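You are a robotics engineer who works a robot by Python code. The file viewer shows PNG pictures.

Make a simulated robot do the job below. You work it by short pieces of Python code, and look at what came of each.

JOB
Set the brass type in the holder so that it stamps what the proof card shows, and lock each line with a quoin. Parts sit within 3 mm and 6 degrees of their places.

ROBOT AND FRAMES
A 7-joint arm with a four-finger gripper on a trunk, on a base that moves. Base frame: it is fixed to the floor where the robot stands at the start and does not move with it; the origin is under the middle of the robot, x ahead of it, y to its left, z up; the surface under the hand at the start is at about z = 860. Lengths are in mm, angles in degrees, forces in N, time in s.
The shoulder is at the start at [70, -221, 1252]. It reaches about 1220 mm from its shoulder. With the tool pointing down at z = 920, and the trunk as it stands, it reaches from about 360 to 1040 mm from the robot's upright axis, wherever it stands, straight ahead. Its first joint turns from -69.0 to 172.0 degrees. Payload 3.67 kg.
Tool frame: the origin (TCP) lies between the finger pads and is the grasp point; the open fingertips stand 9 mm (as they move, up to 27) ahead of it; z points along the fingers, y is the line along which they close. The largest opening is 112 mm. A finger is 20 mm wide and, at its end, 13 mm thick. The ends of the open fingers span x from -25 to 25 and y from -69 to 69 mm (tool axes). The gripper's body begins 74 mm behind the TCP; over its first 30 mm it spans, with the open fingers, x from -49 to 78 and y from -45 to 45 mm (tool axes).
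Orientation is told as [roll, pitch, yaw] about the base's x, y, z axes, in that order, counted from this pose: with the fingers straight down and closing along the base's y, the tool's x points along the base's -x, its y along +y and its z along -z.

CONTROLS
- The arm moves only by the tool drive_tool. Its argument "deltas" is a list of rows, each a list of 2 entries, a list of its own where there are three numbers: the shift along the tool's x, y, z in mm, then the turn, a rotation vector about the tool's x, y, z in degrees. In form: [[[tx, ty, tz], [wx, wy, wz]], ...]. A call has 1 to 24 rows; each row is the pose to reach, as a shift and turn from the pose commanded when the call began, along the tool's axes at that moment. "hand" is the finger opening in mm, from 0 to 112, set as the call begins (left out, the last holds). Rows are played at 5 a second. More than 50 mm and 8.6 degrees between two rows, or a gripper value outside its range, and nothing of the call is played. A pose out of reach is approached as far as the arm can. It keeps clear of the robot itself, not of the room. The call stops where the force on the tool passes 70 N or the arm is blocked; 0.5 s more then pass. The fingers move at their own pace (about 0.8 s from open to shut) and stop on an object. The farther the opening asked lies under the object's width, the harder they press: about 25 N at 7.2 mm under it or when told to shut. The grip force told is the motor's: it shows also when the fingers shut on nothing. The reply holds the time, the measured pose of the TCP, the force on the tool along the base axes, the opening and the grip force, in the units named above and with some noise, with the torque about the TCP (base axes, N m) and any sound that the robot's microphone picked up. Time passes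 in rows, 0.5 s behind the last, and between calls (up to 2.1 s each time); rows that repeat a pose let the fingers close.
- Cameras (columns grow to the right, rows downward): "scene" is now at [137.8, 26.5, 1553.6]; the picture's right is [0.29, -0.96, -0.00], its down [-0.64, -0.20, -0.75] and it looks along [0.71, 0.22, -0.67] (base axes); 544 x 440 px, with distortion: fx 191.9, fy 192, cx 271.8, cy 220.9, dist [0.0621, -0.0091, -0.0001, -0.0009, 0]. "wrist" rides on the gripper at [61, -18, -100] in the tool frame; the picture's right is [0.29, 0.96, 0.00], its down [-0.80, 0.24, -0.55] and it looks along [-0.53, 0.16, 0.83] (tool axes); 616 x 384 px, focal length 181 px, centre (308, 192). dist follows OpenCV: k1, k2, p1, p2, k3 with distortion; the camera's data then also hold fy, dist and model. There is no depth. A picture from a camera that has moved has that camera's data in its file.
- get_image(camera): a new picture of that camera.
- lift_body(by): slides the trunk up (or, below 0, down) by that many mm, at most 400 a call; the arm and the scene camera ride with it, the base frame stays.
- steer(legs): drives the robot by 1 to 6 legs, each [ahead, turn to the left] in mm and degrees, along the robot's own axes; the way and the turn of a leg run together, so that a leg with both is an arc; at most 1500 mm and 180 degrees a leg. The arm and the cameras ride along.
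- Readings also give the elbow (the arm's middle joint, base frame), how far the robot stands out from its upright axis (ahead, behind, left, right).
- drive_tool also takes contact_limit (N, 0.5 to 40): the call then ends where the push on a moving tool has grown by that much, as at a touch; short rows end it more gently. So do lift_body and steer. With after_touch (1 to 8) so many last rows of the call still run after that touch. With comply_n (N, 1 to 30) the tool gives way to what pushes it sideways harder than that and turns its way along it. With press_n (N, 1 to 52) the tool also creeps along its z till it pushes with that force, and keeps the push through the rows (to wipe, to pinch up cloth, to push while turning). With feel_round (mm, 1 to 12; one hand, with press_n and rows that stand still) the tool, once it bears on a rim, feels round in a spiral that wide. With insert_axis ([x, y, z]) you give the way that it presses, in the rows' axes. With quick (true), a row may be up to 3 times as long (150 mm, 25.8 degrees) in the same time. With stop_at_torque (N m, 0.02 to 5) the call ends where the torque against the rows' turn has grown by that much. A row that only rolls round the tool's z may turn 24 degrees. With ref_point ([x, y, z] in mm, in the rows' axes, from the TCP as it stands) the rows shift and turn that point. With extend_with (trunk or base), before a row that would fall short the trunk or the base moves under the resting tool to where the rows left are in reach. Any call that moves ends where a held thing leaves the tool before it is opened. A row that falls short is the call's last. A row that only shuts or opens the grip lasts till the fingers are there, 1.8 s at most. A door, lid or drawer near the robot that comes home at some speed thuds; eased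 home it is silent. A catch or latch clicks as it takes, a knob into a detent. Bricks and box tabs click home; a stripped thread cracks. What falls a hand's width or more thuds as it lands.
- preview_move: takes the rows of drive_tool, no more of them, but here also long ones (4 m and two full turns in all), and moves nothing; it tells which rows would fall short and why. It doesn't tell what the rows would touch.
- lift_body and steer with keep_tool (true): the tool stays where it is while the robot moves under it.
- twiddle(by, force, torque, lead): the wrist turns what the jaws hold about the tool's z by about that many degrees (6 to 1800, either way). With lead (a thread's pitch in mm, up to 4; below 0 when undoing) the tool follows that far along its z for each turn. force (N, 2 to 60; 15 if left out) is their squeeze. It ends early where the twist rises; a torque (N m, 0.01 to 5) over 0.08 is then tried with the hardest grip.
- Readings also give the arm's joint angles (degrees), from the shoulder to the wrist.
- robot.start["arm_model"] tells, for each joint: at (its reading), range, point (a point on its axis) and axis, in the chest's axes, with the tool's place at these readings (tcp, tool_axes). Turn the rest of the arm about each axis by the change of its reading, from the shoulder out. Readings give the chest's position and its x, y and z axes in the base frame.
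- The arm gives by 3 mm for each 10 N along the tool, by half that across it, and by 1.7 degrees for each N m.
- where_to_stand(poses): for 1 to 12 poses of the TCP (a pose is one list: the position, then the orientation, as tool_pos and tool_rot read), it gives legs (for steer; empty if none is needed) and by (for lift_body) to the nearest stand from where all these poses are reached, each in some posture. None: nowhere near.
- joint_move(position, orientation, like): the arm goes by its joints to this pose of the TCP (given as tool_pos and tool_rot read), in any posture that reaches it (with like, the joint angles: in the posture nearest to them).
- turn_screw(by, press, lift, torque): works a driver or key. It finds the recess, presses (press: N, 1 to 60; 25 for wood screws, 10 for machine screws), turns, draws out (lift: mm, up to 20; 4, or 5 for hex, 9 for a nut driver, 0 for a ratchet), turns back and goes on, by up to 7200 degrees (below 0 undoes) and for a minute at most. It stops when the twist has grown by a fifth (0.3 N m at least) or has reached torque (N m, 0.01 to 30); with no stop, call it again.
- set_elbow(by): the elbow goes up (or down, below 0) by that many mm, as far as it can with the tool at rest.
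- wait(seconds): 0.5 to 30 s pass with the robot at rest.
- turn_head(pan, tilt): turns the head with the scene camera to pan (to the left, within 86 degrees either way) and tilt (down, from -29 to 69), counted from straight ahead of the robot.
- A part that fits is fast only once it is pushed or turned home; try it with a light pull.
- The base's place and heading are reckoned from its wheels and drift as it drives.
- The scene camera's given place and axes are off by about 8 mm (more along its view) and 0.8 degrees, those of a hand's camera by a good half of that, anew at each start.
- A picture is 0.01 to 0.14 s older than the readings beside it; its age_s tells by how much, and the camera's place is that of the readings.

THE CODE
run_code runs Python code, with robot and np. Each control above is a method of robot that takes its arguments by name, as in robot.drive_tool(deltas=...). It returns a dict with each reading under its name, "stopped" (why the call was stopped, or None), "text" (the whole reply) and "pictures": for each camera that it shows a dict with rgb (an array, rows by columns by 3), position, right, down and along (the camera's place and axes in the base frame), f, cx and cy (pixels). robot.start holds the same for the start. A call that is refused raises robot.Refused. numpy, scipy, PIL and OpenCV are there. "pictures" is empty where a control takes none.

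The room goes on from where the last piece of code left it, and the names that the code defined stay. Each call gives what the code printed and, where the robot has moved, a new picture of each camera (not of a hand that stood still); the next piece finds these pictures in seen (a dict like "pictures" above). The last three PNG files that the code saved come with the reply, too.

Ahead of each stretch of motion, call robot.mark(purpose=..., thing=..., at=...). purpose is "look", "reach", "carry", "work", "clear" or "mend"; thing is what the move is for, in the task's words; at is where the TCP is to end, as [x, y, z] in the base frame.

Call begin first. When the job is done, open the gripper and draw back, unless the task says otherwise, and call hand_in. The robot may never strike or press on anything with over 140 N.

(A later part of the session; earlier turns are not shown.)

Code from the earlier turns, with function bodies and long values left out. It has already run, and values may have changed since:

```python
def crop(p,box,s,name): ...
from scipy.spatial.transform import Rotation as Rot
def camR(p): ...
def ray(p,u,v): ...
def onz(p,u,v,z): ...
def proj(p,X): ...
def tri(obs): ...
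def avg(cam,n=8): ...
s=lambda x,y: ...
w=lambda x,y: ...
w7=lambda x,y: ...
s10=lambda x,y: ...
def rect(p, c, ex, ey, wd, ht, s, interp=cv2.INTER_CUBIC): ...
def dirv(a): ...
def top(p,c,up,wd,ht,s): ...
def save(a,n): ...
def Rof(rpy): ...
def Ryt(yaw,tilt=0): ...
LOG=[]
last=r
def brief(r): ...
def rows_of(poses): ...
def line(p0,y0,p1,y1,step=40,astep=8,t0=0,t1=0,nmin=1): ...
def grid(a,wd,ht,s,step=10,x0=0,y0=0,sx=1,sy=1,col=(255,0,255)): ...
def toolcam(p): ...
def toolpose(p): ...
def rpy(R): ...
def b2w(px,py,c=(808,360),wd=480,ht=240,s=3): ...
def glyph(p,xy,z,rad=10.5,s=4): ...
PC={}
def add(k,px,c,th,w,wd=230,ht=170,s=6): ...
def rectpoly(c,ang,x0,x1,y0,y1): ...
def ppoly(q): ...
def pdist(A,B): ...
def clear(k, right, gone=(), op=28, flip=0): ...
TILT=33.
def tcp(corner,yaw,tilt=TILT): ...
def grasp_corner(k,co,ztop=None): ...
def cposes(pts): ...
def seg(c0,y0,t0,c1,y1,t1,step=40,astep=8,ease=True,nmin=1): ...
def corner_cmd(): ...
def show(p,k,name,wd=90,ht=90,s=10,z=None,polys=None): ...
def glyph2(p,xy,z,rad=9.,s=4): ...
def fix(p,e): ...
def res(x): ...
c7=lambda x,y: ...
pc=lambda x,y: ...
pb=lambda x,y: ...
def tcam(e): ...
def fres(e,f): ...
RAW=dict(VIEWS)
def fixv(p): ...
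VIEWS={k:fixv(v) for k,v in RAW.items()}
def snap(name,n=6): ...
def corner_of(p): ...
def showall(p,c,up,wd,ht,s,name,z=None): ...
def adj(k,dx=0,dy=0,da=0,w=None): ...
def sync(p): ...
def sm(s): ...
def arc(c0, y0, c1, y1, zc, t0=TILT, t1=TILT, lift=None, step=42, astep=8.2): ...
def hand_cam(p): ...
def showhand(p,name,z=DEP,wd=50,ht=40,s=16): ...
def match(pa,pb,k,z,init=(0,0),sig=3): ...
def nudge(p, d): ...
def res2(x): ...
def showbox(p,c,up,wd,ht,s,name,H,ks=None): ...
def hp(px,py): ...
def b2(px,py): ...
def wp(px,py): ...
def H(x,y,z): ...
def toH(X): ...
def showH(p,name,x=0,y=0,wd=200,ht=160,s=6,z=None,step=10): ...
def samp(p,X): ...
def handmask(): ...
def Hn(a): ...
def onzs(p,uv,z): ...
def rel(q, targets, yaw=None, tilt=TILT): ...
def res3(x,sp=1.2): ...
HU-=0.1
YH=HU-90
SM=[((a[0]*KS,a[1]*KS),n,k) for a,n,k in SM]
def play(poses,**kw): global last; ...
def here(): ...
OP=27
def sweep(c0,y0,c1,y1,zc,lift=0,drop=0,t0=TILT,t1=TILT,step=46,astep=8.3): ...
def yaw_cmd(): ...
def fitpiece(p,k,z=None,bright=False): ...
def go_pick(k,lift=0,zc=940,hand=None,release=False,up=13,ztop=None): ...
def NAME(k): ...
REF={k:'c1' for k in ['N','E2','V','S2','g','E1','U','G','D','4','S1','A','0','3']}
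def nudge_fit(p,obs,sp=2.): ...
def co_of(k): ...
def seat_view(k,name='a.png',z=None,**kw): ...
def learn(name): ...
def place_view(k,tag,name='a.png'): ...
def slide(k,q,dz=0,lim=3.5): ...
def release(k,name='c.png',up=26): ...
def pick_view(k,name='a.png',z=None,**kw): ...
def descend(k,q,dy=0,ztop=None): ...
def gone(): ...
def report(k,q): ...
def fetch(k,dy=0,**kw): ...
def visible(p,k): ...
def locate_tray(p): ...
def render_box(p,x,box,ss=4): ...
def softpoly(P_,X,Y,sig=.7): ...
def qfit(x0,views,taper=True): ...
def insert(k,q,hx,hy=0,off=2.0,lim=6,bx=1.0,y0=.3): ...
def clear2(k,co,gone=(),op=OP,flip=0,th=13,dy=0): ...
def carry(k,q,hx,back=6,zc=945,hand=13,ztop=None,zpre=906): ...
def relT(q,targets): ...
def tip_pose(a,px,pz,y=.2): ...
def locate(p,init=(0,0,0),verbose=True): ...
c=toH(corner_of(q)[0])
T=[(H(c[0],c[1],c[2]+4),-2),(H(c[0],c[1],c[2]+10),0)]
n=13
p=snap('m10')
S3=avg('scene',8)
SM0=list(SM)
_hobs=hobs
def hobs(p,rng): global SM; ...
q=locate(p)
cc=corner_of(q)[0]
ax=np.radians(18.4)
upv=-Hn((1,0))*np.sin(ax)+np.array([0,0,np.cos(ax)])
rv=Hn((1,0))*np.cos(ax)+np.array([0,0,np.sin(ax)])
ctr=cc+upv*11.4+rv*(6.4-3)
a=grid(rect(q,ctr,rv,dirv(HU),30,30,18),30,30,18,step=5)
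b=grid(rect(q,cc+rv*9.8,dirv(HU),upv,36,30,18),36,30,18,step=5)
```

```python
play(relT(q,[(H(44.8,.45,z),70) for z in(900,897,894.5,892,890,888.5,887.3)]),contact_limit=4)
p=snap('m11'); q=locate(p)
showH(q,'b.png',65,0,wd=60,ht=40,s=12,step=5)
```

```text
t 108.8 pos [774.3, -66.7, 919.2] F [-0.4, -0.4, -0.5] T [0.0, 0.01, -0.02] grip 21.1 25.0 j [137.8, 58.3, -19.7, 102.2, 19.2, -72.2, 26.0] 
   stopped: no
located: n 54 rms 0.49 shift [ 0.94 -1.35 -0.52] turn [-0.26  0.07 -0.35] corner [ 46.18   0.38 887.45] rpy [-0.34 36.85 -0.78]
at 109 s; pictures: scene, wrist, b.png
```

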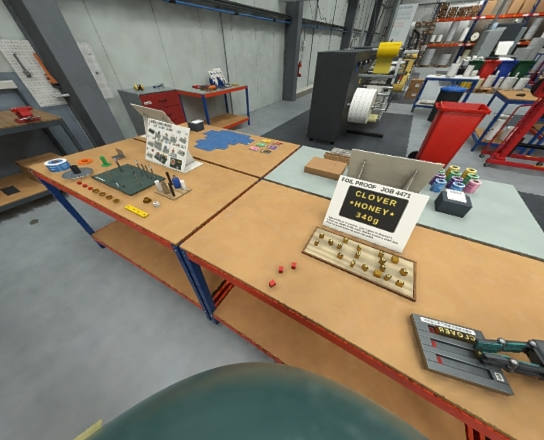

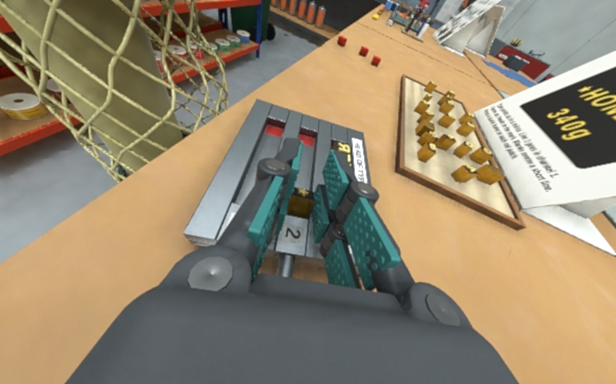

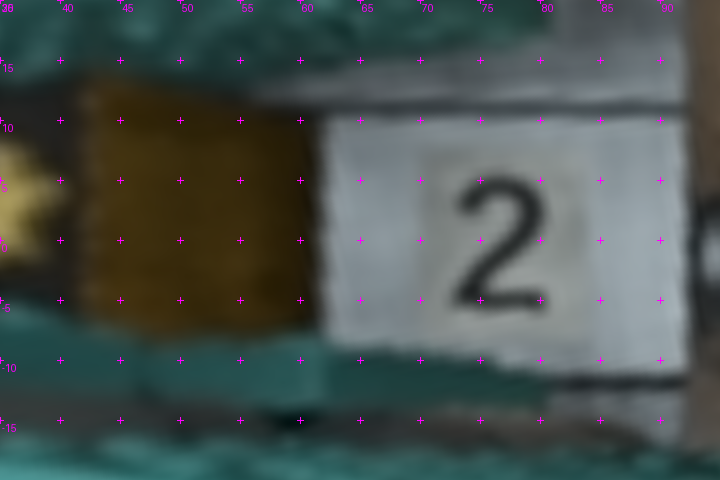

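```python
robot.mark(purpose="clear",thing="type star",at=tcp(H(48,0,918),YH)[0].round().tolist())
c0=corner_cmd(); yw=yaw_cmd()
pts=[(c0,yw,70),(c0,yw,70),(c0+[0,0,6],yw,70),(c0+[0,0,17],yw,68)]+[(c0+[0,0,17+14*sm(i/6)]+Hn((3*i/6,0)),yw,68-35*i/6) for i in range(1,7)]
play(cposes(pts),hand=OP)
p=snap('m12'); q=locate(p)
showH(q,'a.png',50,10,wd=70,ht=50,s=12,step=5,z=897)
```

```text
t 112.3 pos [760.8, -51.4, 954.9] F [0.5, -0.1, -0.2] T [0.01, -0.02, -0.04] grip 27.1 0.1 j [148.7, 36.1, -28.9, 119.6, 19.6, -40.2, 28.5] 
   stopped: no
located: n 74 rms 0.20 shift [ 0.6  -0.16  1.6 ] turn [-0.05 -0.04 -0.14] corner [ 46.96   0.57 920.57] rpy [ 0.37 -0.1  -0.01]
at 112 s; pictures: scene, wrist, a.png
```

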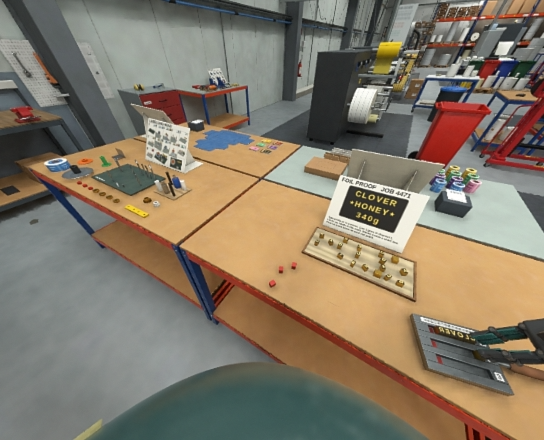

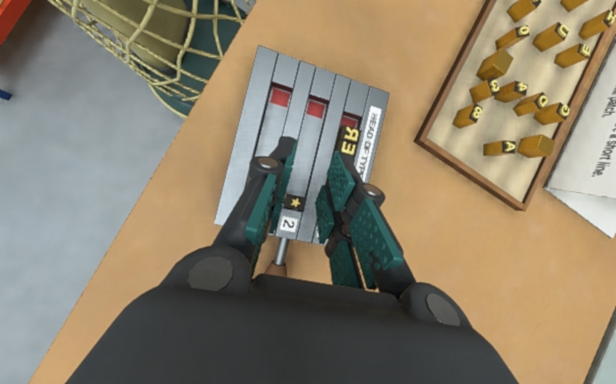

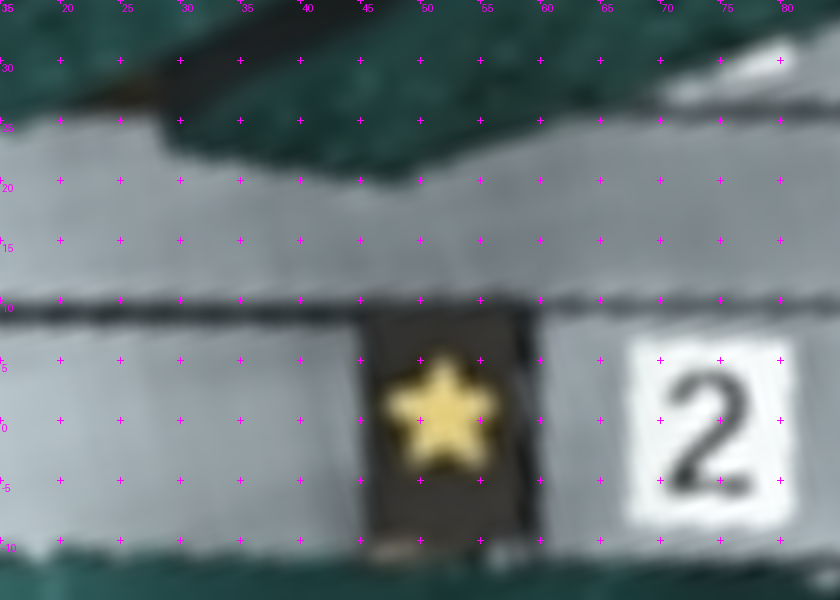

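```python
sync(p); DEP=10.8
def sweep(c0,y0,c1,y1,zc,lift=0,drop=0,t0=TILT,t1=TILT,step=46,astep=8.3):
    c0=np.array(c0,float);c1=np.array(c1,float); pts=[(c0+[0,0,lift*f],y0,t0) for f in(.15,.55,1)] if lift else []
    a0=c0+[0,0,lift]; a1=c1+[0,0,drop]
    for n in range(3,40):
        s=np.arange(1,n+1)/n; u=.5*s+.5*sm(s); u[-1]=1
        out=[(a0+(a1-a0)*a+[0,0,max(0,zc-(a0[2]+a1[2])/2)*abs(np.sin(np.pi*a))**.7*(a<1)],y0+(y1-y0)*a,t0+(t1-t0)*a) for a in u]
        Q=cposes([(a0,y0,t0)]+out)
        if max(np.linalg.norm(a[0]-b[0]) for a,b in zip(Q,Q[1:]))<step and max(np.degrees(Rot.from_matrix(a[1].T@b[1]).magnitude()) for a,b in zip(Q,Q[1:]))<astep: break
    return pts+out+([(c1+[0,0,drop*.35],y1,t1),(c1,y1,t1)] if drop else [])
# refresh the places of the middle pieces from the best located views
for k,v in [('H','preO1'),('O2','preR'),('N','preE2')]:
    print(k,PC[k]['xy'],PC[k]['phi'],REF.get(k))
PC['H']['w']=15.4
q=fetch('H')
```

```text
H [831.25 431.95] 116.6 preO1
O2 [780.95 424.61] 18.599999999999994 preL
N [710.26 498.8 ] 21.599999999999994 atV
t 116.5 pos [828.1, 429.7, 941.4] F [-0.4, 0.8, 0.3] T [-0.01, -0.02, 0.0] grip 27.1 0.1 j [112.1, 0.2, 9.2, 63.8, 0.3, -80.6, 16.5] 
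   stopped: no
tray located by ['N', 'S2', 'g', 'E1', 'U', 'G', 'D', '4', 'A', '0', 'O2', 'F', 'Y'] rms 0.10 [-0.12 -0.2  -0.19 -0.    0.06 -0.11]
H moved [-0.96  0.74] turn -2.9 width seen 14.7 [-0.5 -0.2 -0.3 -0.4] [-0.5 -0.2 -0.3 -0.4] [0.  0.3 0. ] | corner rel [  2.6   -1.17 906.34] vs cmd [ 0.65  0.1  -1.53]
fit ok True clearance (22.1, 'O2')
t 117.7 pos [827.8, 430.3, 914.4] F [0.3, 0.4, 1.2] T [-0.01, 0.02, -0.01] grip 27.1 0.1 j [109.9, 0.4, 9.0, 63.0, 1.6, -78.9, 18.2] 
   stopped: no
tray located by ['N', 'S2', 'g', 'E1', 'U', 'G', 'D', '4', 'H', 'F', 'Y'] rms 0.10 [-0.63  0.61 -0.54  0.02  0.1   0.1 ]
corner rel [ 2.56 -0.69 11.89] want 1.4 10.8 yaw err -0.1
at 118 s; pictures: scene, wrist, a.png, b.png
```

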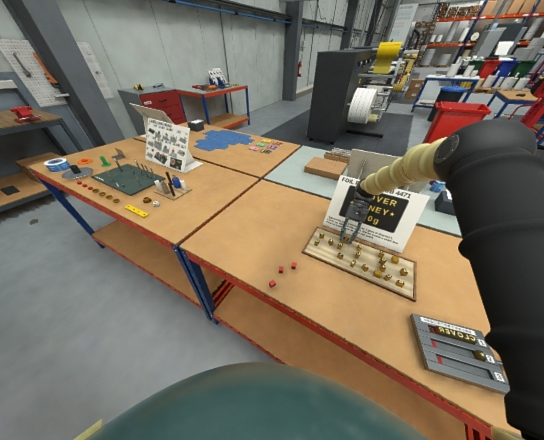

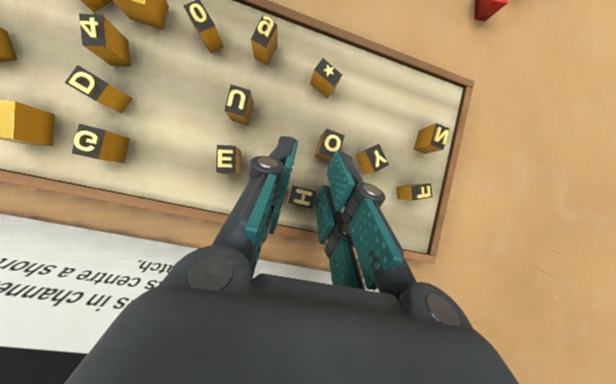

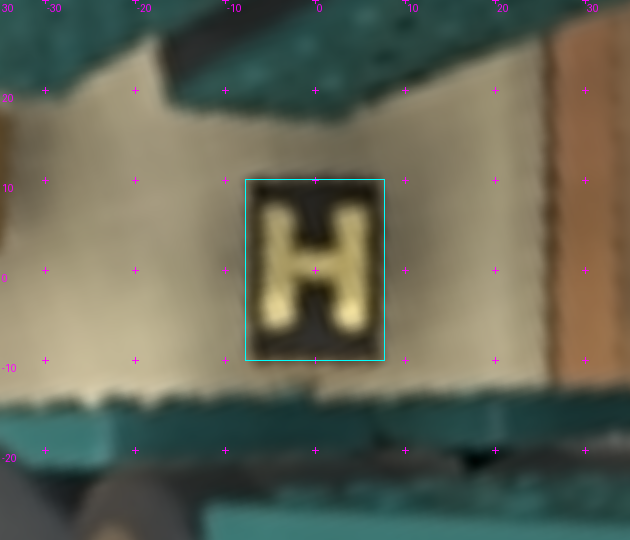

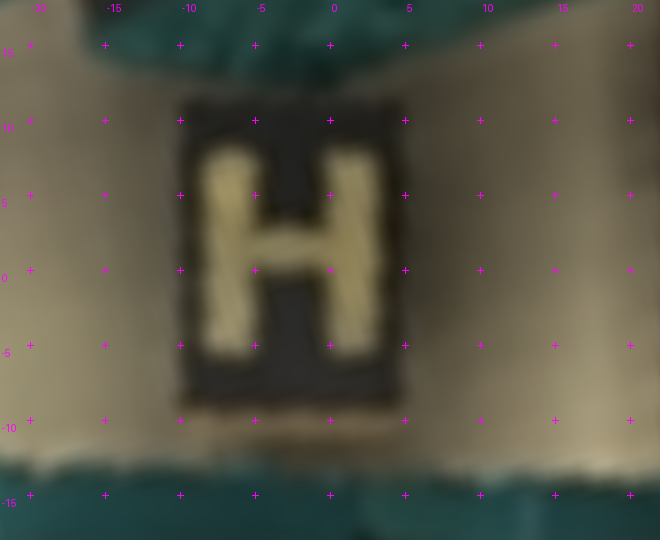

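```python
def descend(k,q,dy=0,ztop=None):
    g=grasp_corner(k,co_of(k),ztop)+dy*dirv(PC[k]['phi']); yw=PC[k]['phi']-90; cc,rr=corner_of(q)
    ywc=yaw_cmd()+(yw-rr[2]); h=cc[2]-g[2]
    return play(rel(q,[g+[0,0,h*.72],g+[0,0,h*.3],g+[0,0,1],g],yaw=ywc))
def co_of(k): return PC[k].get('co',PC[k]['w']/2-(DEP-1.6)*np.tan(np.radians(TILT))-1.2)
def trim(k,dx,dy,dz):
    o=PC[k]; play(cposes([(corner_cmd()+dx*dirv(o['phi']-90)+dy*dirv(o['phi'])+[0,0,dz],yaw_cmd(),TILT)])); return seat_view(k,'b.png')
PC['H']['w']=14.8
q=trim('H',-2.2,.7,.8)
cc,_=corner_of(q); hx=-(cc[:2]-PC['H']['xy'])@dirv(PC['H']['phi']-90)[:2]
carry('H',q,hx,back=7); q=place_view('H','over')
```

```text
t 118.3 pos [823.6, 429.7, 916.3] F [-0.2, -0.2, -0.5] T [-0.01, 0.04, -0.02] grip 27.1 0.1 j [110.3, 0.4, 9.1, 63.8, 1.7, -78.5, 18.3] 
   stopped: no
tray located by ['N', 'S2', 'g', 'E1', 'U', 'G', 'D', '4', '0', 'H', 'F', 'Y'] rms 0.10 [ 0.17 -0.1  -0.87  0.02  0.09 -0.03]
corner rel [-0.74 -0.25 11.33] want 0.2 10.8 yaw err -0.2
t 120.6 pos [812.3, 363.4, 964.4] F [-0.2, 0.9, -0.7] T [-0.07, -0.02, 0.04] grip 13.3 0.1 j [120.5, 5.6, 6.9, 79.2, 5.3, -71.4, 22.8] 
   stopped: stopped in row 8: the held thing left the tool; the commanded pose is now the measured one
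Traceback (most recent call last):
  File "code70", line 28, in locate
    d=least_squares(f,d).x
      ~~~~~~~~~~~~~^^^^^
  File "code70", line 27, in f
    def f(d): e=er(d)/W; return np.r_[e/(1+(e/1.5)**2)**.25,d[:3]/2.5,d[3:]/.12]
                ~~^^^
  File "code70", line 26, in <lambda>
    er=lambda d:((onzs(nudge(p,d),UV,ZH)-P0)*N).sum(1)
                  ~~~~^^^^^^^^^^^^^^^^^^
  File "code28", line 38, in onzs
    d=np.c_[(uv[:,0]-p['cx'])/p['f'],(uv[:,1]-p['cy'])/p['f'],np.ones(len(uv))]@camR(p); return p['position']+d*((z-p['position'][2])/d[:,2])[:,None]
             ~~^^^^^
IndexError: too many indices for array: array is 1-dimensional, but 2 were indexed
at 121 s; pictures: scene, wrist, b.png
```

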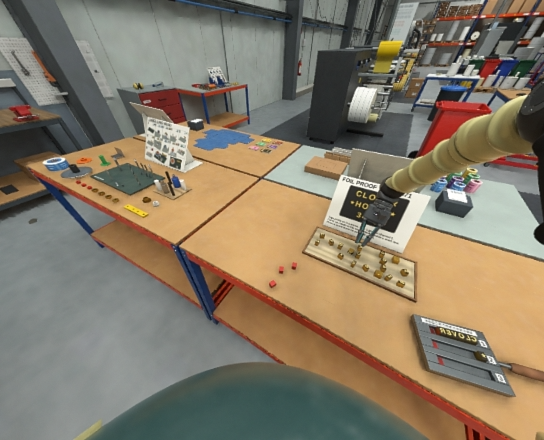

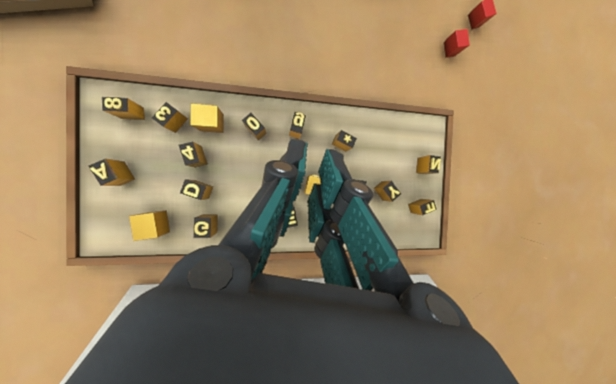

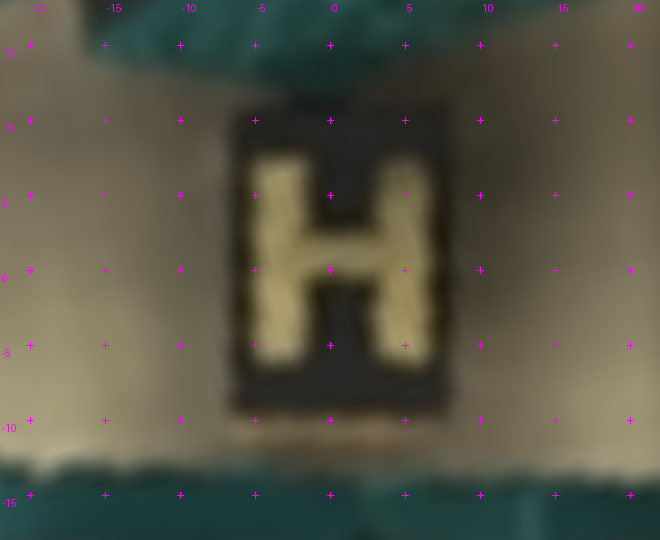

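```python
p=VIEWS['overH']; q=locate_tray(p); VIEWS['overH']=q
showall(q,[800,380],23.6,260,170,5,'a.png')
S3=avg('scene',12); crop(S3,(310,222,400,292),13,'b.png')
print(corner_of(q),onz(q,313,183,884))
for L_ in LOG[-3:]: print(L_['t'],L_['stopped'])
print(last['text'][-300:])
```

```text
tray located by ['N', 'S2', 'g', 'G', 'D', '4', 'A', '0', '3', 'F', 'Y'] rms 0.09 [ 0.51  0.77 -1.95 -0.   -0.01 -0.25]
(array([819.6 , 364.46, 928.84]), array([ 0.05, 32.74, 12.27])) [797.63 376.25 884.  ]
117.7 None
118.3 None
120.6 stopped in row 8: the held thing left the tool; the commanded pose is now the measured one
33.2, 37.3]
stands out: [942.0, 280.0, 300.0, 333.0]
chest position: [92.9, 32.8, 1253.4]
chest axes: [[0.7951, 0.6065, -0.0012], [-0.6065, 0.7951, -0.0012], [0.0002, 0.0017, 1.0]]
head pan, tilt: [17.1, 41.8]
stopped in row 8: the held thing left the tool; the commanded pose is now the measured one
at 121 s; pictures: a.png, b.png
```

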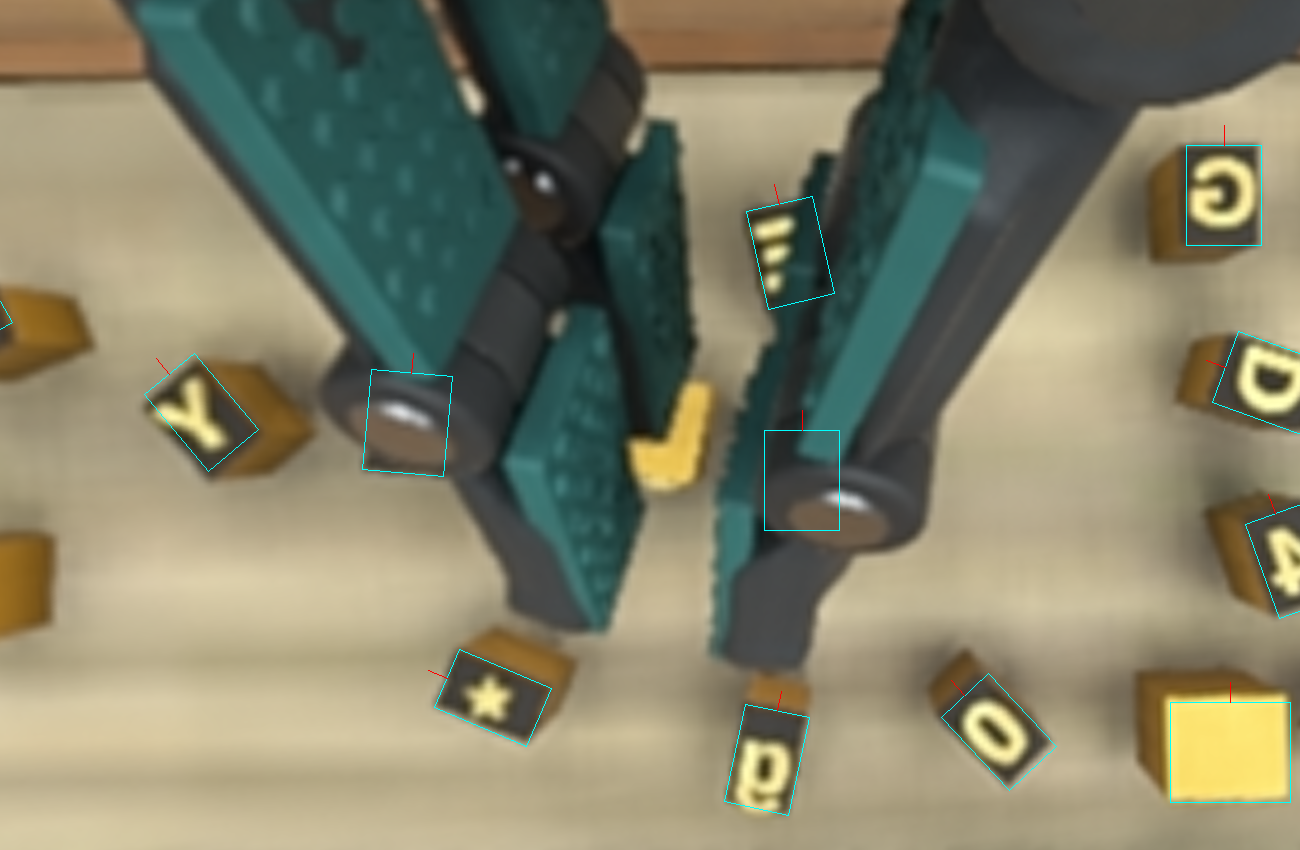

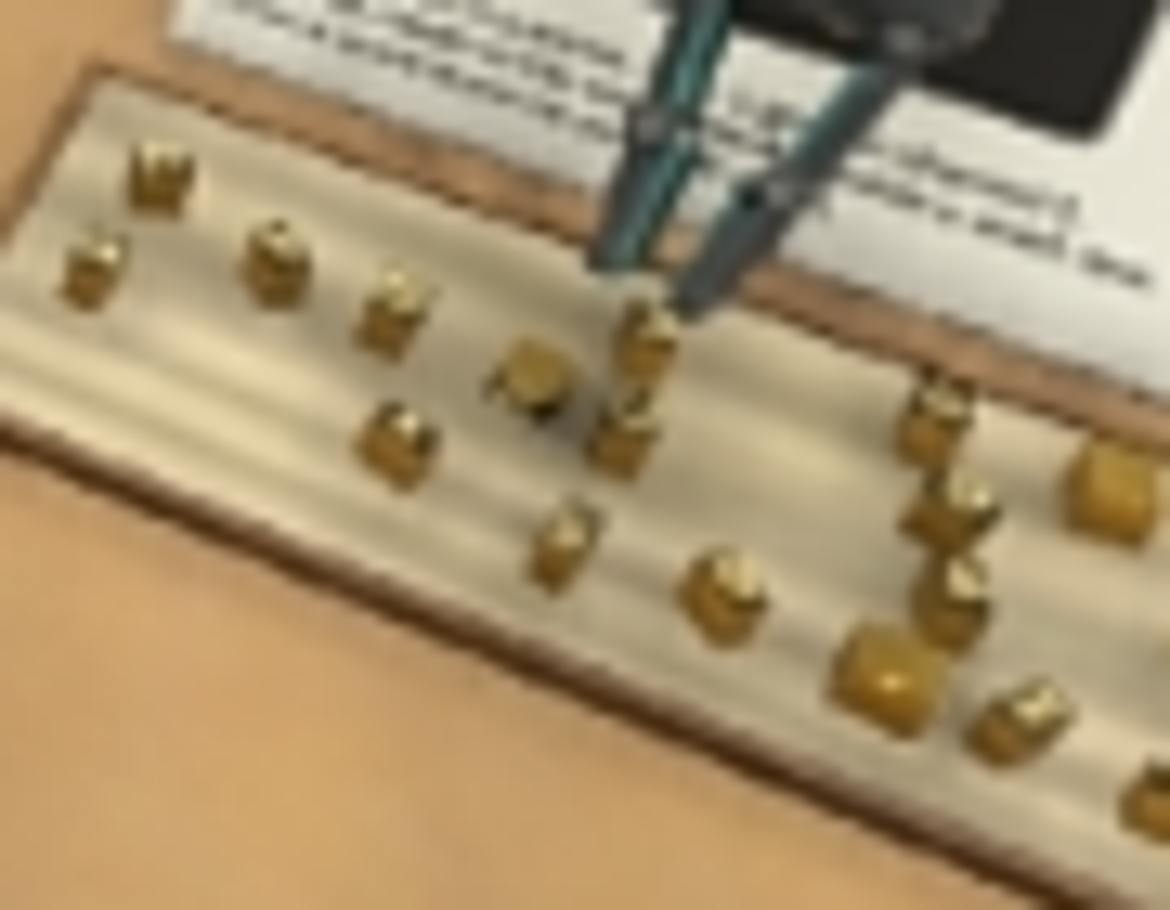

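```python
sync(fixv(RAW['overH'])); c0=corner_cmd(); y0=yaw_cmd(); c1=np.array([800,384,912.])
robot.mark(purpose="mend",thing="type H",at=tcp([797,383,875],12,0)[0].round().tolist())
play(cposes([(c0+(c1-c0)*a,y0,TILT-13*a) for a in(.3,.7,1)]),hand=30)
p=snap('h1'); q=locate_tray(p); VIEWS['h1']=q; print(corner_of(q))
showall(q,[797,383],23.6,130,110,9,'a.png',z=884)
```

```text
t 121.6 pos [785.3, 379.6, 946.0] F [-1.2, -0.2, -0.1] T [0.01, -0.05, 0.01] grip 30.6 0.0 j [124.3, 0.9, 6.2, 88.0, 4.6, -54.4, 25.3] 
   stopped: no
tray located by ['N', 'S2', 'g', 'G', 'D', '4', 'A', '0', '3', 'F'] rms 0.09 [ 0.22 -0.33 -0.6   0.04 -0.05 -0.06]
(array([798.96, 383.1 , 910.81]), array([-0.11, 20.12, 12.27]))
at 122 s; pictures: scene, wrist, a.png
```

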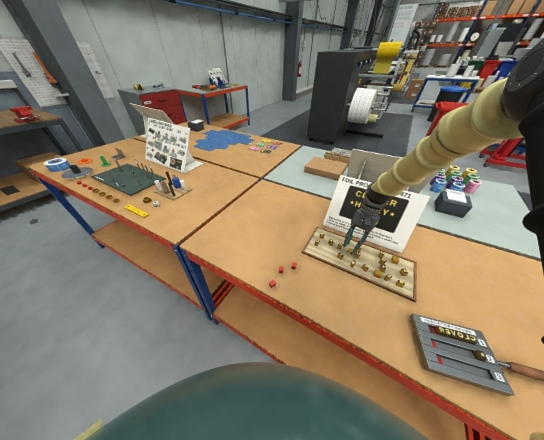

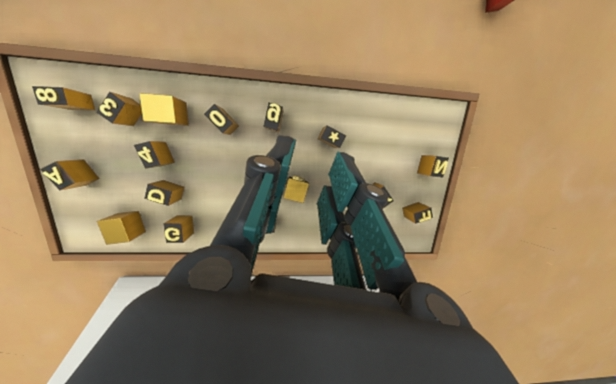

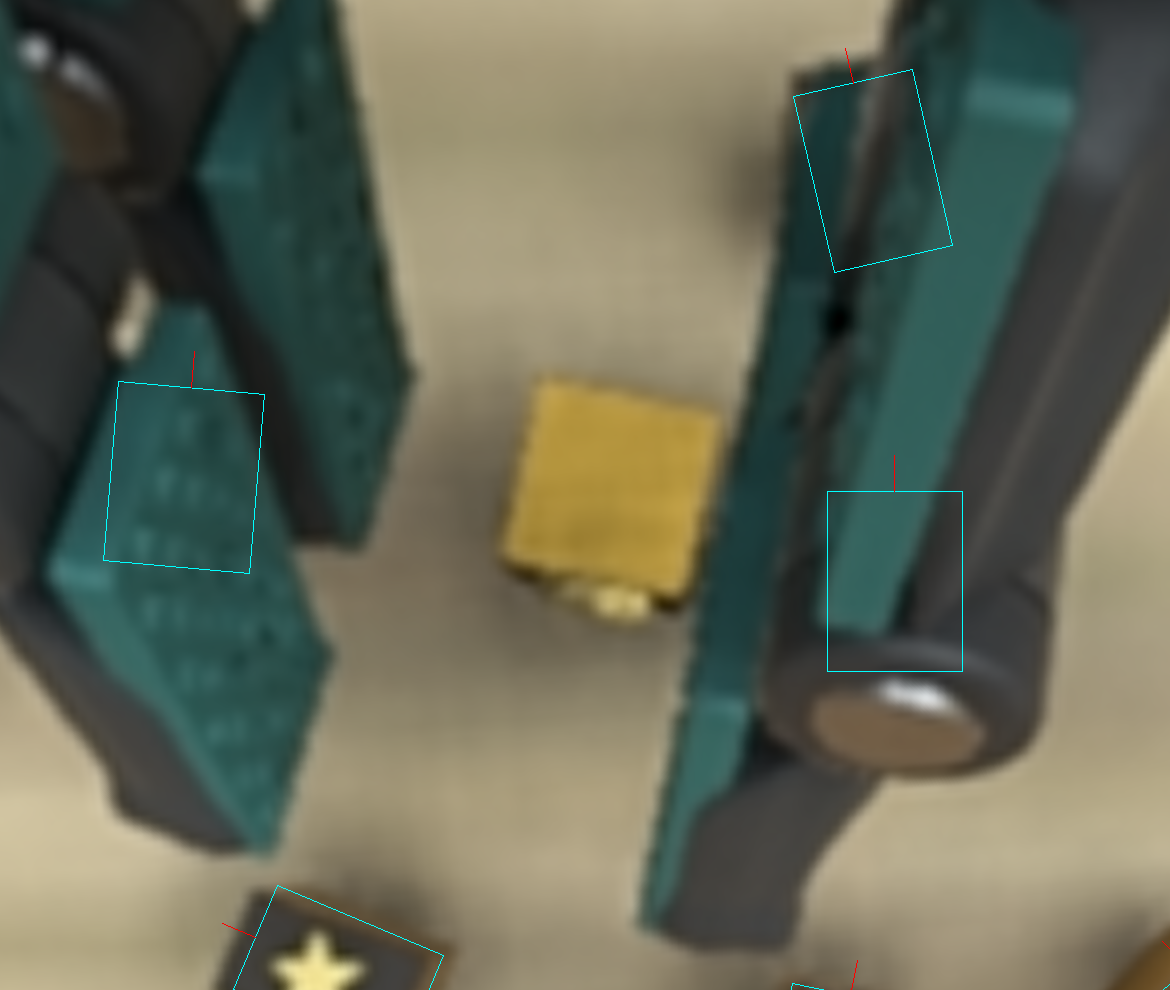

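```python
HC=np.array([799.1,380.6,0]); HY=11.9
def LH(a,l,z): return HC+dirv(HY)*a+dirv(HY+90)*l+[0,0,z]
def toL(X): X=np.array(X)-HC; return np.array([X@dirv(HY),X@dirv(HY+90),X[2]])
for j in('U','S2','g','O2','E1'): print(j,[toL(np.r_[x,0])[:2].round(1).tolist() for x in ppoly(PC[j])])
off=corner_cmd()-corner_of(q)[0]; yw=yaw_cmd()+HY-corner_of(q)[1][2]; c=toL(corner_of(q)[0])
robot.mark(purpose="mend",thing="type H",at=tcp(LH(-1,.5,873),HY,1)[0].round().tolist())
play(cposes([(LH(c[0]+(-1-c[0])*a,c[1]+(3-c[1])*a,z)+off,yw,20-19*a) for a,z in[(.25,909),(.6,906),(.9,902),(1,899)]]),hand=24.5)
p=snap('h2'); q=locate_tray(p); VIEWS['h2']=q; print(toL(corner_of(q)[0]),corner_of(q)[1])
save(grid(top(q,LH(0,0,884.3),HY+90,70,50,12),70,50,12,step=5),'a.png')
```

```text
U [[-15.3, -27.6], [-12.2, -42.3], [7.4, -38.2], [4.3, -23.5]]
S2 [[-67.2, 10.3], [-54.9, 7.8], [-51.0, 27.4], [-63.3, 29.9]]
g [[-70.0, -30.7], [-70.1, -43.7], [-50.1, -43.8], [-50.0, -30.8]]
O2 [[-19.6, 53.7], [-17.7, 37.5], [2.2, 39.9], [0.3, 56.1]]
E1 [[28.3, -19.3], [33.9, -31.6], [52.1, -23.2], [46.5, -11.0]]
t 122.7 pos [775.1, 379.1, 927.0] F [-0.6, 0.3, 0.1] T [0.0, 0.01, -0.01] grip 24.5 0.0 j [129.1, -6.1, 3.5, 99.9, 3.5, -29.9, 28.8] 
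   stopped: no
tray located by ['N', 'S2', 'g', 'G', 'D', '4', 'A', '0', '3', 'F'] rms 0.09 [-0.84  0.16 -1.41  0.09 -0.   -0.  ]
[ -0.05   3.17 899.3 ] [ 0.21  1.02 12.35]
at 123 s; pictures: scene, wrist, a.png
```

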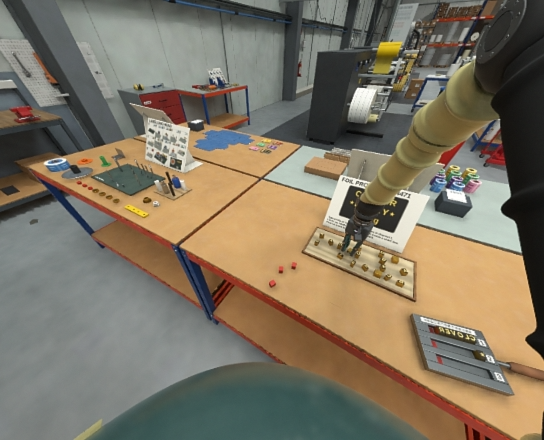

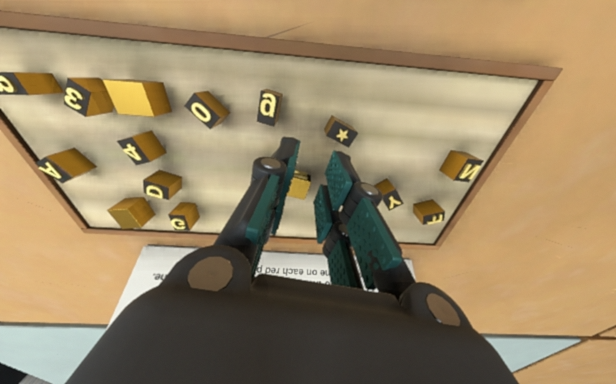

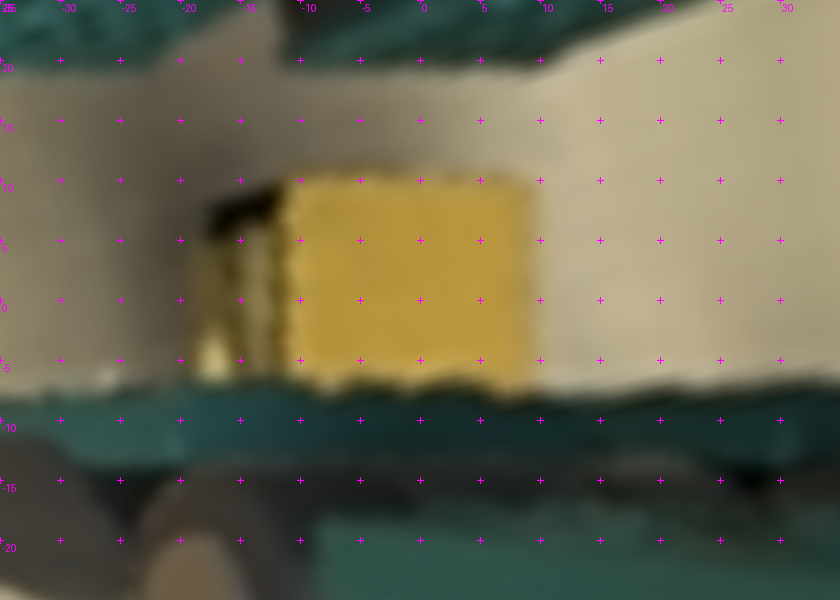

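```python
play(relT(q,[(LH(-.2,l,z),1) for l,z in[(2.4,894),(2.3,889),(2.0,886),(.9,884.5),(.7,881),(.7,877),(.7,874),(.7,872.6)]]),contact_limit=4)
p=snap('h3'); q=locate_tray(p); VIEWS['h3']=q; print(toL(corner_of(q)[0]),corner_of(q)[1])
save(grid(top(q,LH(0,0,883),HY+90,70,50,12),70,50,12,step=5),'a.png')
```

```text
t 124.4 pos [776.4, 376.6, 911.8] F [0.0, 1.0, -0.3] T [-0.01, -0.03, -0.03] grip 24.5 0.0 j [127.8, -6.0, 3.4, 99.6, 3.5, -28.9, 28.7] 
   stopped: stopped in row 6: the force on the tool changed by as much as was asked; the commanded pos
tray located by ['N', 'S2', 'g', 'G', 'D', '4', 'A', '3', 'F', 'Y'] rms 0.14 [-0.39  0.02 -0.92  0.14 -0.04 -0.04]
[  0.14   0.69 884.39] [ 0.22  1.05 12.35]
at 124 s; pictures: scene, wrist, a.png
```

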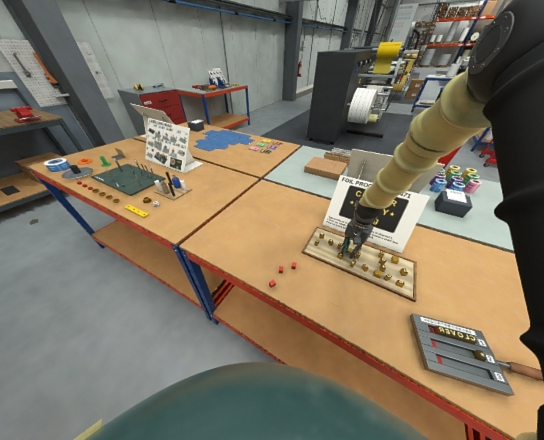

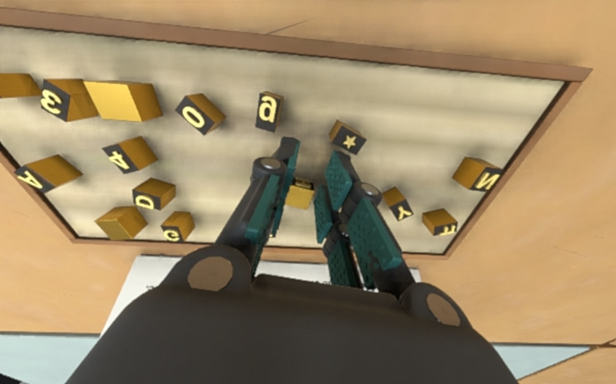

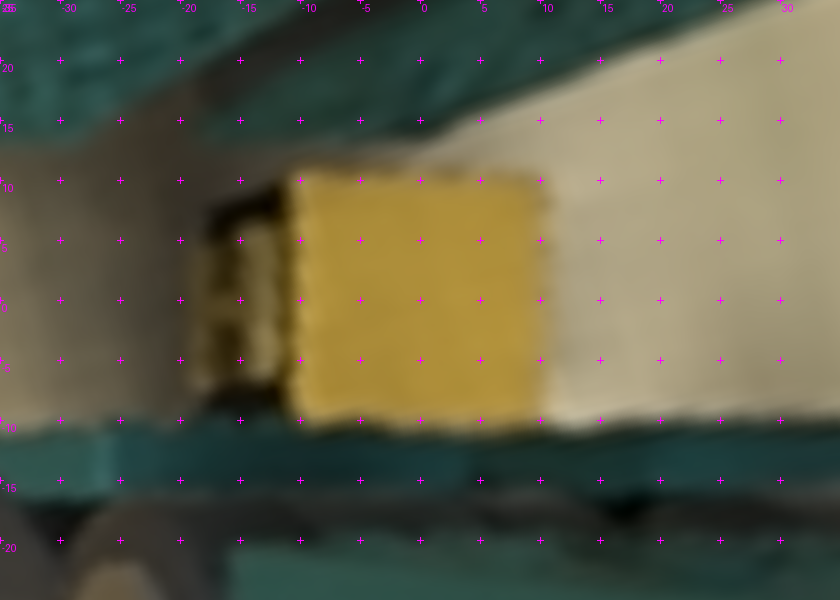

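```python
play(relT(q,[(LH(-.2,l,z),1) for l,z in[(-.2,885),(-.4,884),(-.3,882),(-.1,879),(0,876),(0,873.5),(0,872.4)]]),contact_limit=4)
p=snap('h4'); q=locate_tray(p); VIEWS['h4']=q; print(toL(corner_of(q)[0]),corner_of(q)[1])
save(grid(top(q,LH(0,0,883),HY+90,70,50,12),70,50,12,step=5),'a.png')
```

```text
t 125.7 pos [775.9, 373.7, 911.8] F [0.5, 0.4, 0.1] T [0.08, 0.01, 0.02] grip 24.2 0.1 j [127.9, -5.9, 3.3, 99.9, 3.5, -28.7, 28.6] 
   stopped: stopped in row 4: the force on the tool changed by as much as was asked; the commanded pos
tray located by ['N', 'S2', 'g', 'G', 'D', '4', 'A', '3', 'F', 'Y'] rms 0.12 [ 0.03 -0.46 -1.18  0.12 -0.08 -0.06]
[ -0.78  -0.95 885.12] [ 0.23  1.05 12.35]
at 126 s; pictures: scene, wrist, a.png
```

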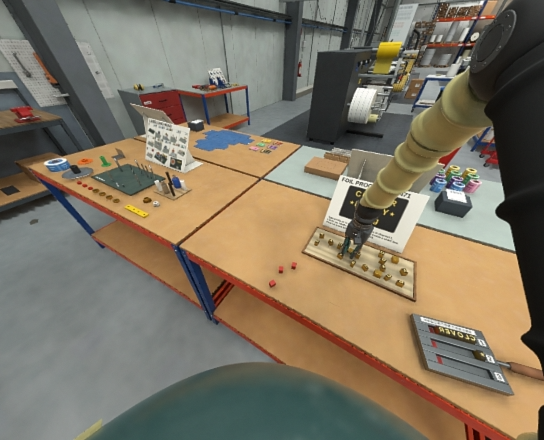

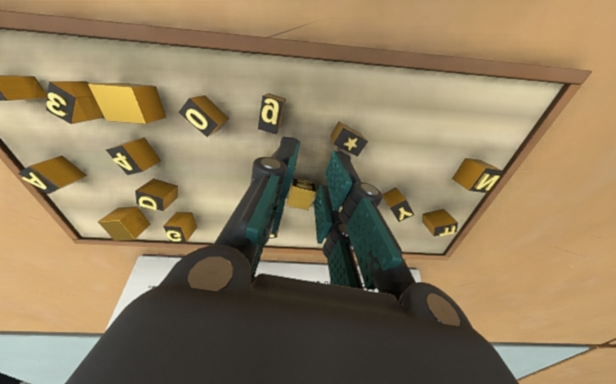

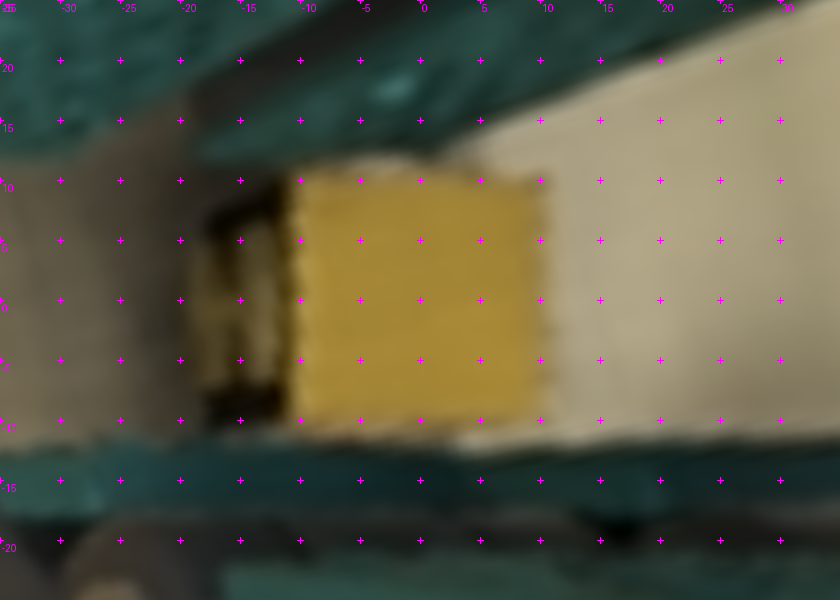

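```python
play(relT(q,[(LH(-.2,l,z),1) for l,z in[(.3,885.8),(.4,885.5),(.4,883),(.4,880),(.4,877),(.4,874.5),(.4,873)]]),contact_limit=4,hand=27.6)
p=snap('h5'); q=locate_tray(p); VIEWS['h5']=q; print(toL(corner_of(q)[0]),corner_of(q)[1])
save(grid(top(q,LH(0,0,883),HY+90,70,50,12),70,50,12,step=5),'a.png')
```

```text
t 127.5 pos [775.7, 375.1, 898.7] F [-0.2, -0.6, 0.8] T [0.03, 0.0, -0.01] grip 27.2 0.0 j [126.6, -6.0, 3.3, 99.4, 3.5, -28.0, 28.6] 
   stopped: no
tray located by ['N', 'S2', 'g', 'G', 'D', '4', '3', 'F'] rms 0.12 [-0.23  0.94 -0.9   0.14 -0.14 -0.08]
[ -0.63  -0.05 872.71] [ 0.27  1.06 12.38]
at 128 s; pictures: scene, wrist, a.png
```

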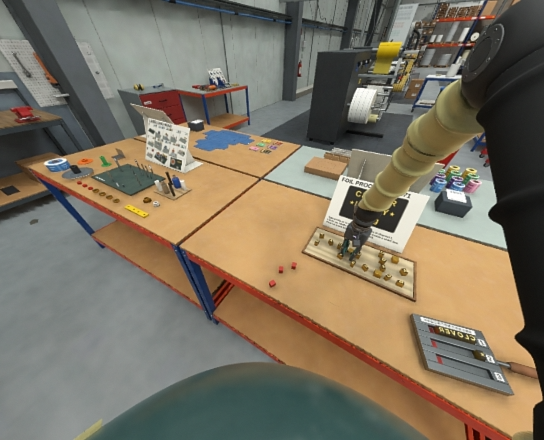

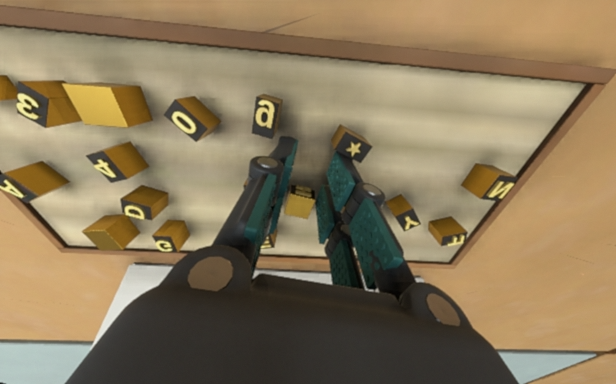

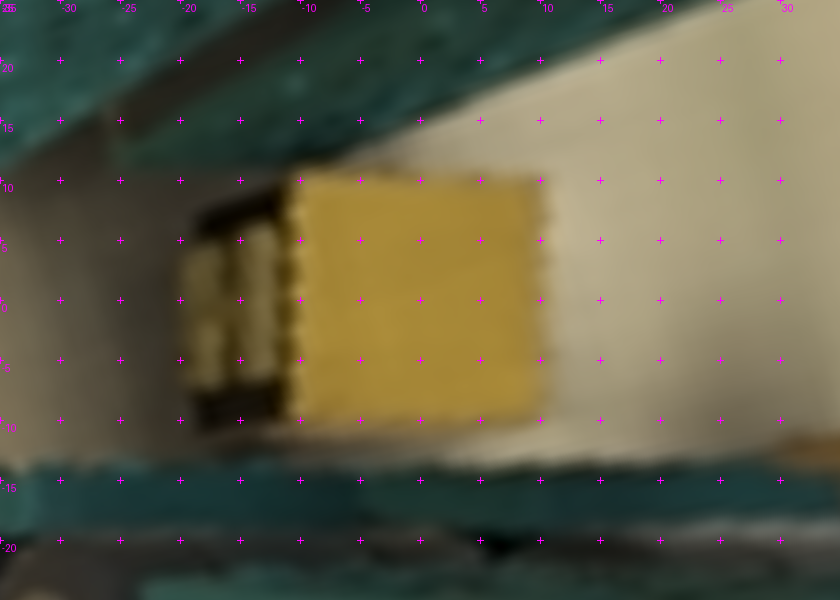

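```python
play([here(),here()],hand=17)
p=snap('h6'); q=locate_tray(p); VIEWS['h6']=q; print(toL(corner_of(q)[0]),corner_of(q)[1])
save(grid(top(q,LH(0,0,883),HY+90,70,50,10),70,50,10,step=5),'a.png')
```

```text
t 128.3 pos [774.7, 376.4, 900.2] F [-0.3, 0.1, 0.5] T [-0.01, 0.0, 0.06] grip 21.2 12.5 j [126.6, -6.0, 3.2, 99.3, 3.5, -28.1, 28.6] 
   stopped: no
    ['mean force: [-0.13, 0.06, -0.02]']
tray located by ['N', 'S2', 'g', 'G', 'D', '4', '3', 'F', 'Y'] rms 0.14 [-0.49 -0.42 -0.96  0.2  -0.11  0.01]
[ -0.06  -0.11 872.79] [ 0.26  1.1  12.36]
at 128 s; pictures: scene, wrist, a.png
```

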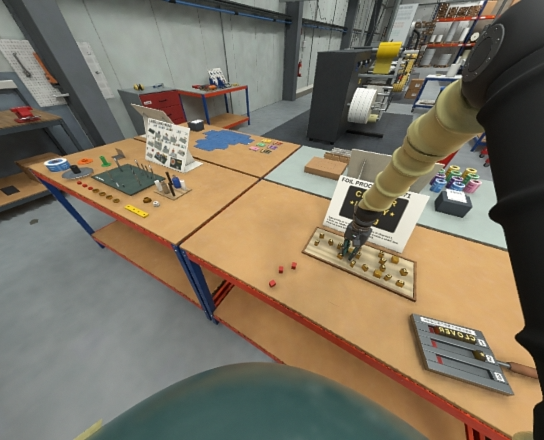

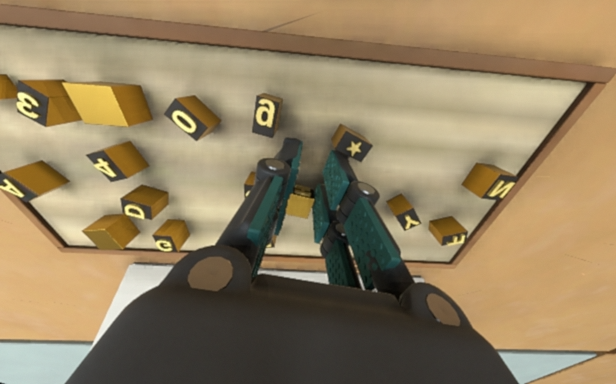

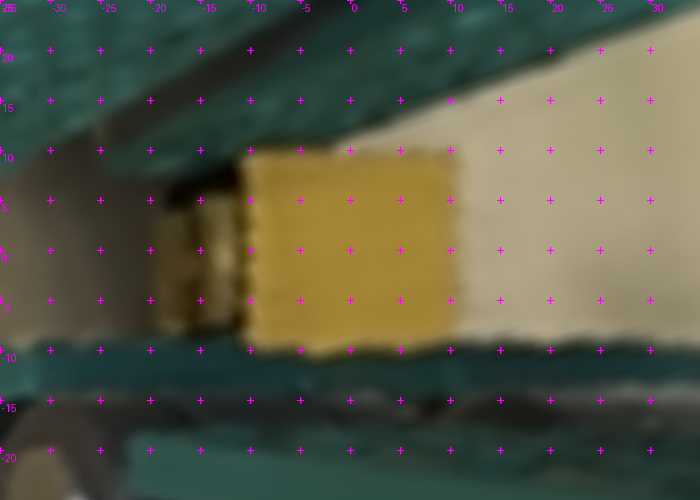

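```python
robot.mark(purpose="mend",thing="type H",at=tcp(H(12,.5,888),YH,70)[0].round().tolist())
c0=corner_cmd(); y0=yaw_cmd(); c1=H(11,.5,907)
pts=[(c0+[0,0,z],y0,1) for z in(4,14,27,38)]
n=15; a0=c0+[0,0,38]; a1=c1+[0,0,18]
for i in range(1,n+1):
    a=.5*i/n+.5*sm(i/n); pts.append((a0+(a1-a0)*a+[0,0,18*abs(np.sin(np.pi*a))**.7*(i<n)],y0+(YH-y0)*a,1+69*(i/n)**1.15))
pts+=[(c1+[0,0,7],YH,70),(c1,YH,70)]
print(robot.preview_move(deltas=rows_of(cposes(pts)))['text'])
play(cposes(pts))
p=snap('h7'); crop(p,(240,130,380,270),5,'a.png')
q=locate(p); showH(q,'b.png',45,0,wd=100,ht=40,s=8,step=5)
```

```text
every row is in reach
t 133.0 pos [751.9, -40.2, 939.1] F [0.1, 0.1, -0.7] T [-0.03, -0.02, -0.02] grip 21.2 12.4 j [139.6, 55.1, -20.8, 107.0, 22.3, -69.9, 24.9] 
   stopped: no
located: n 30 rms 0.43 shift [ 1.5  -0.59  1.11] turn [-0.1  -0.03 -0.25] corner [ 11.59   0.65 908.74] rpy [-0.53 36.86 -0.87]
at 133 s; pictures: scene, wrist, a.png, b.png
```

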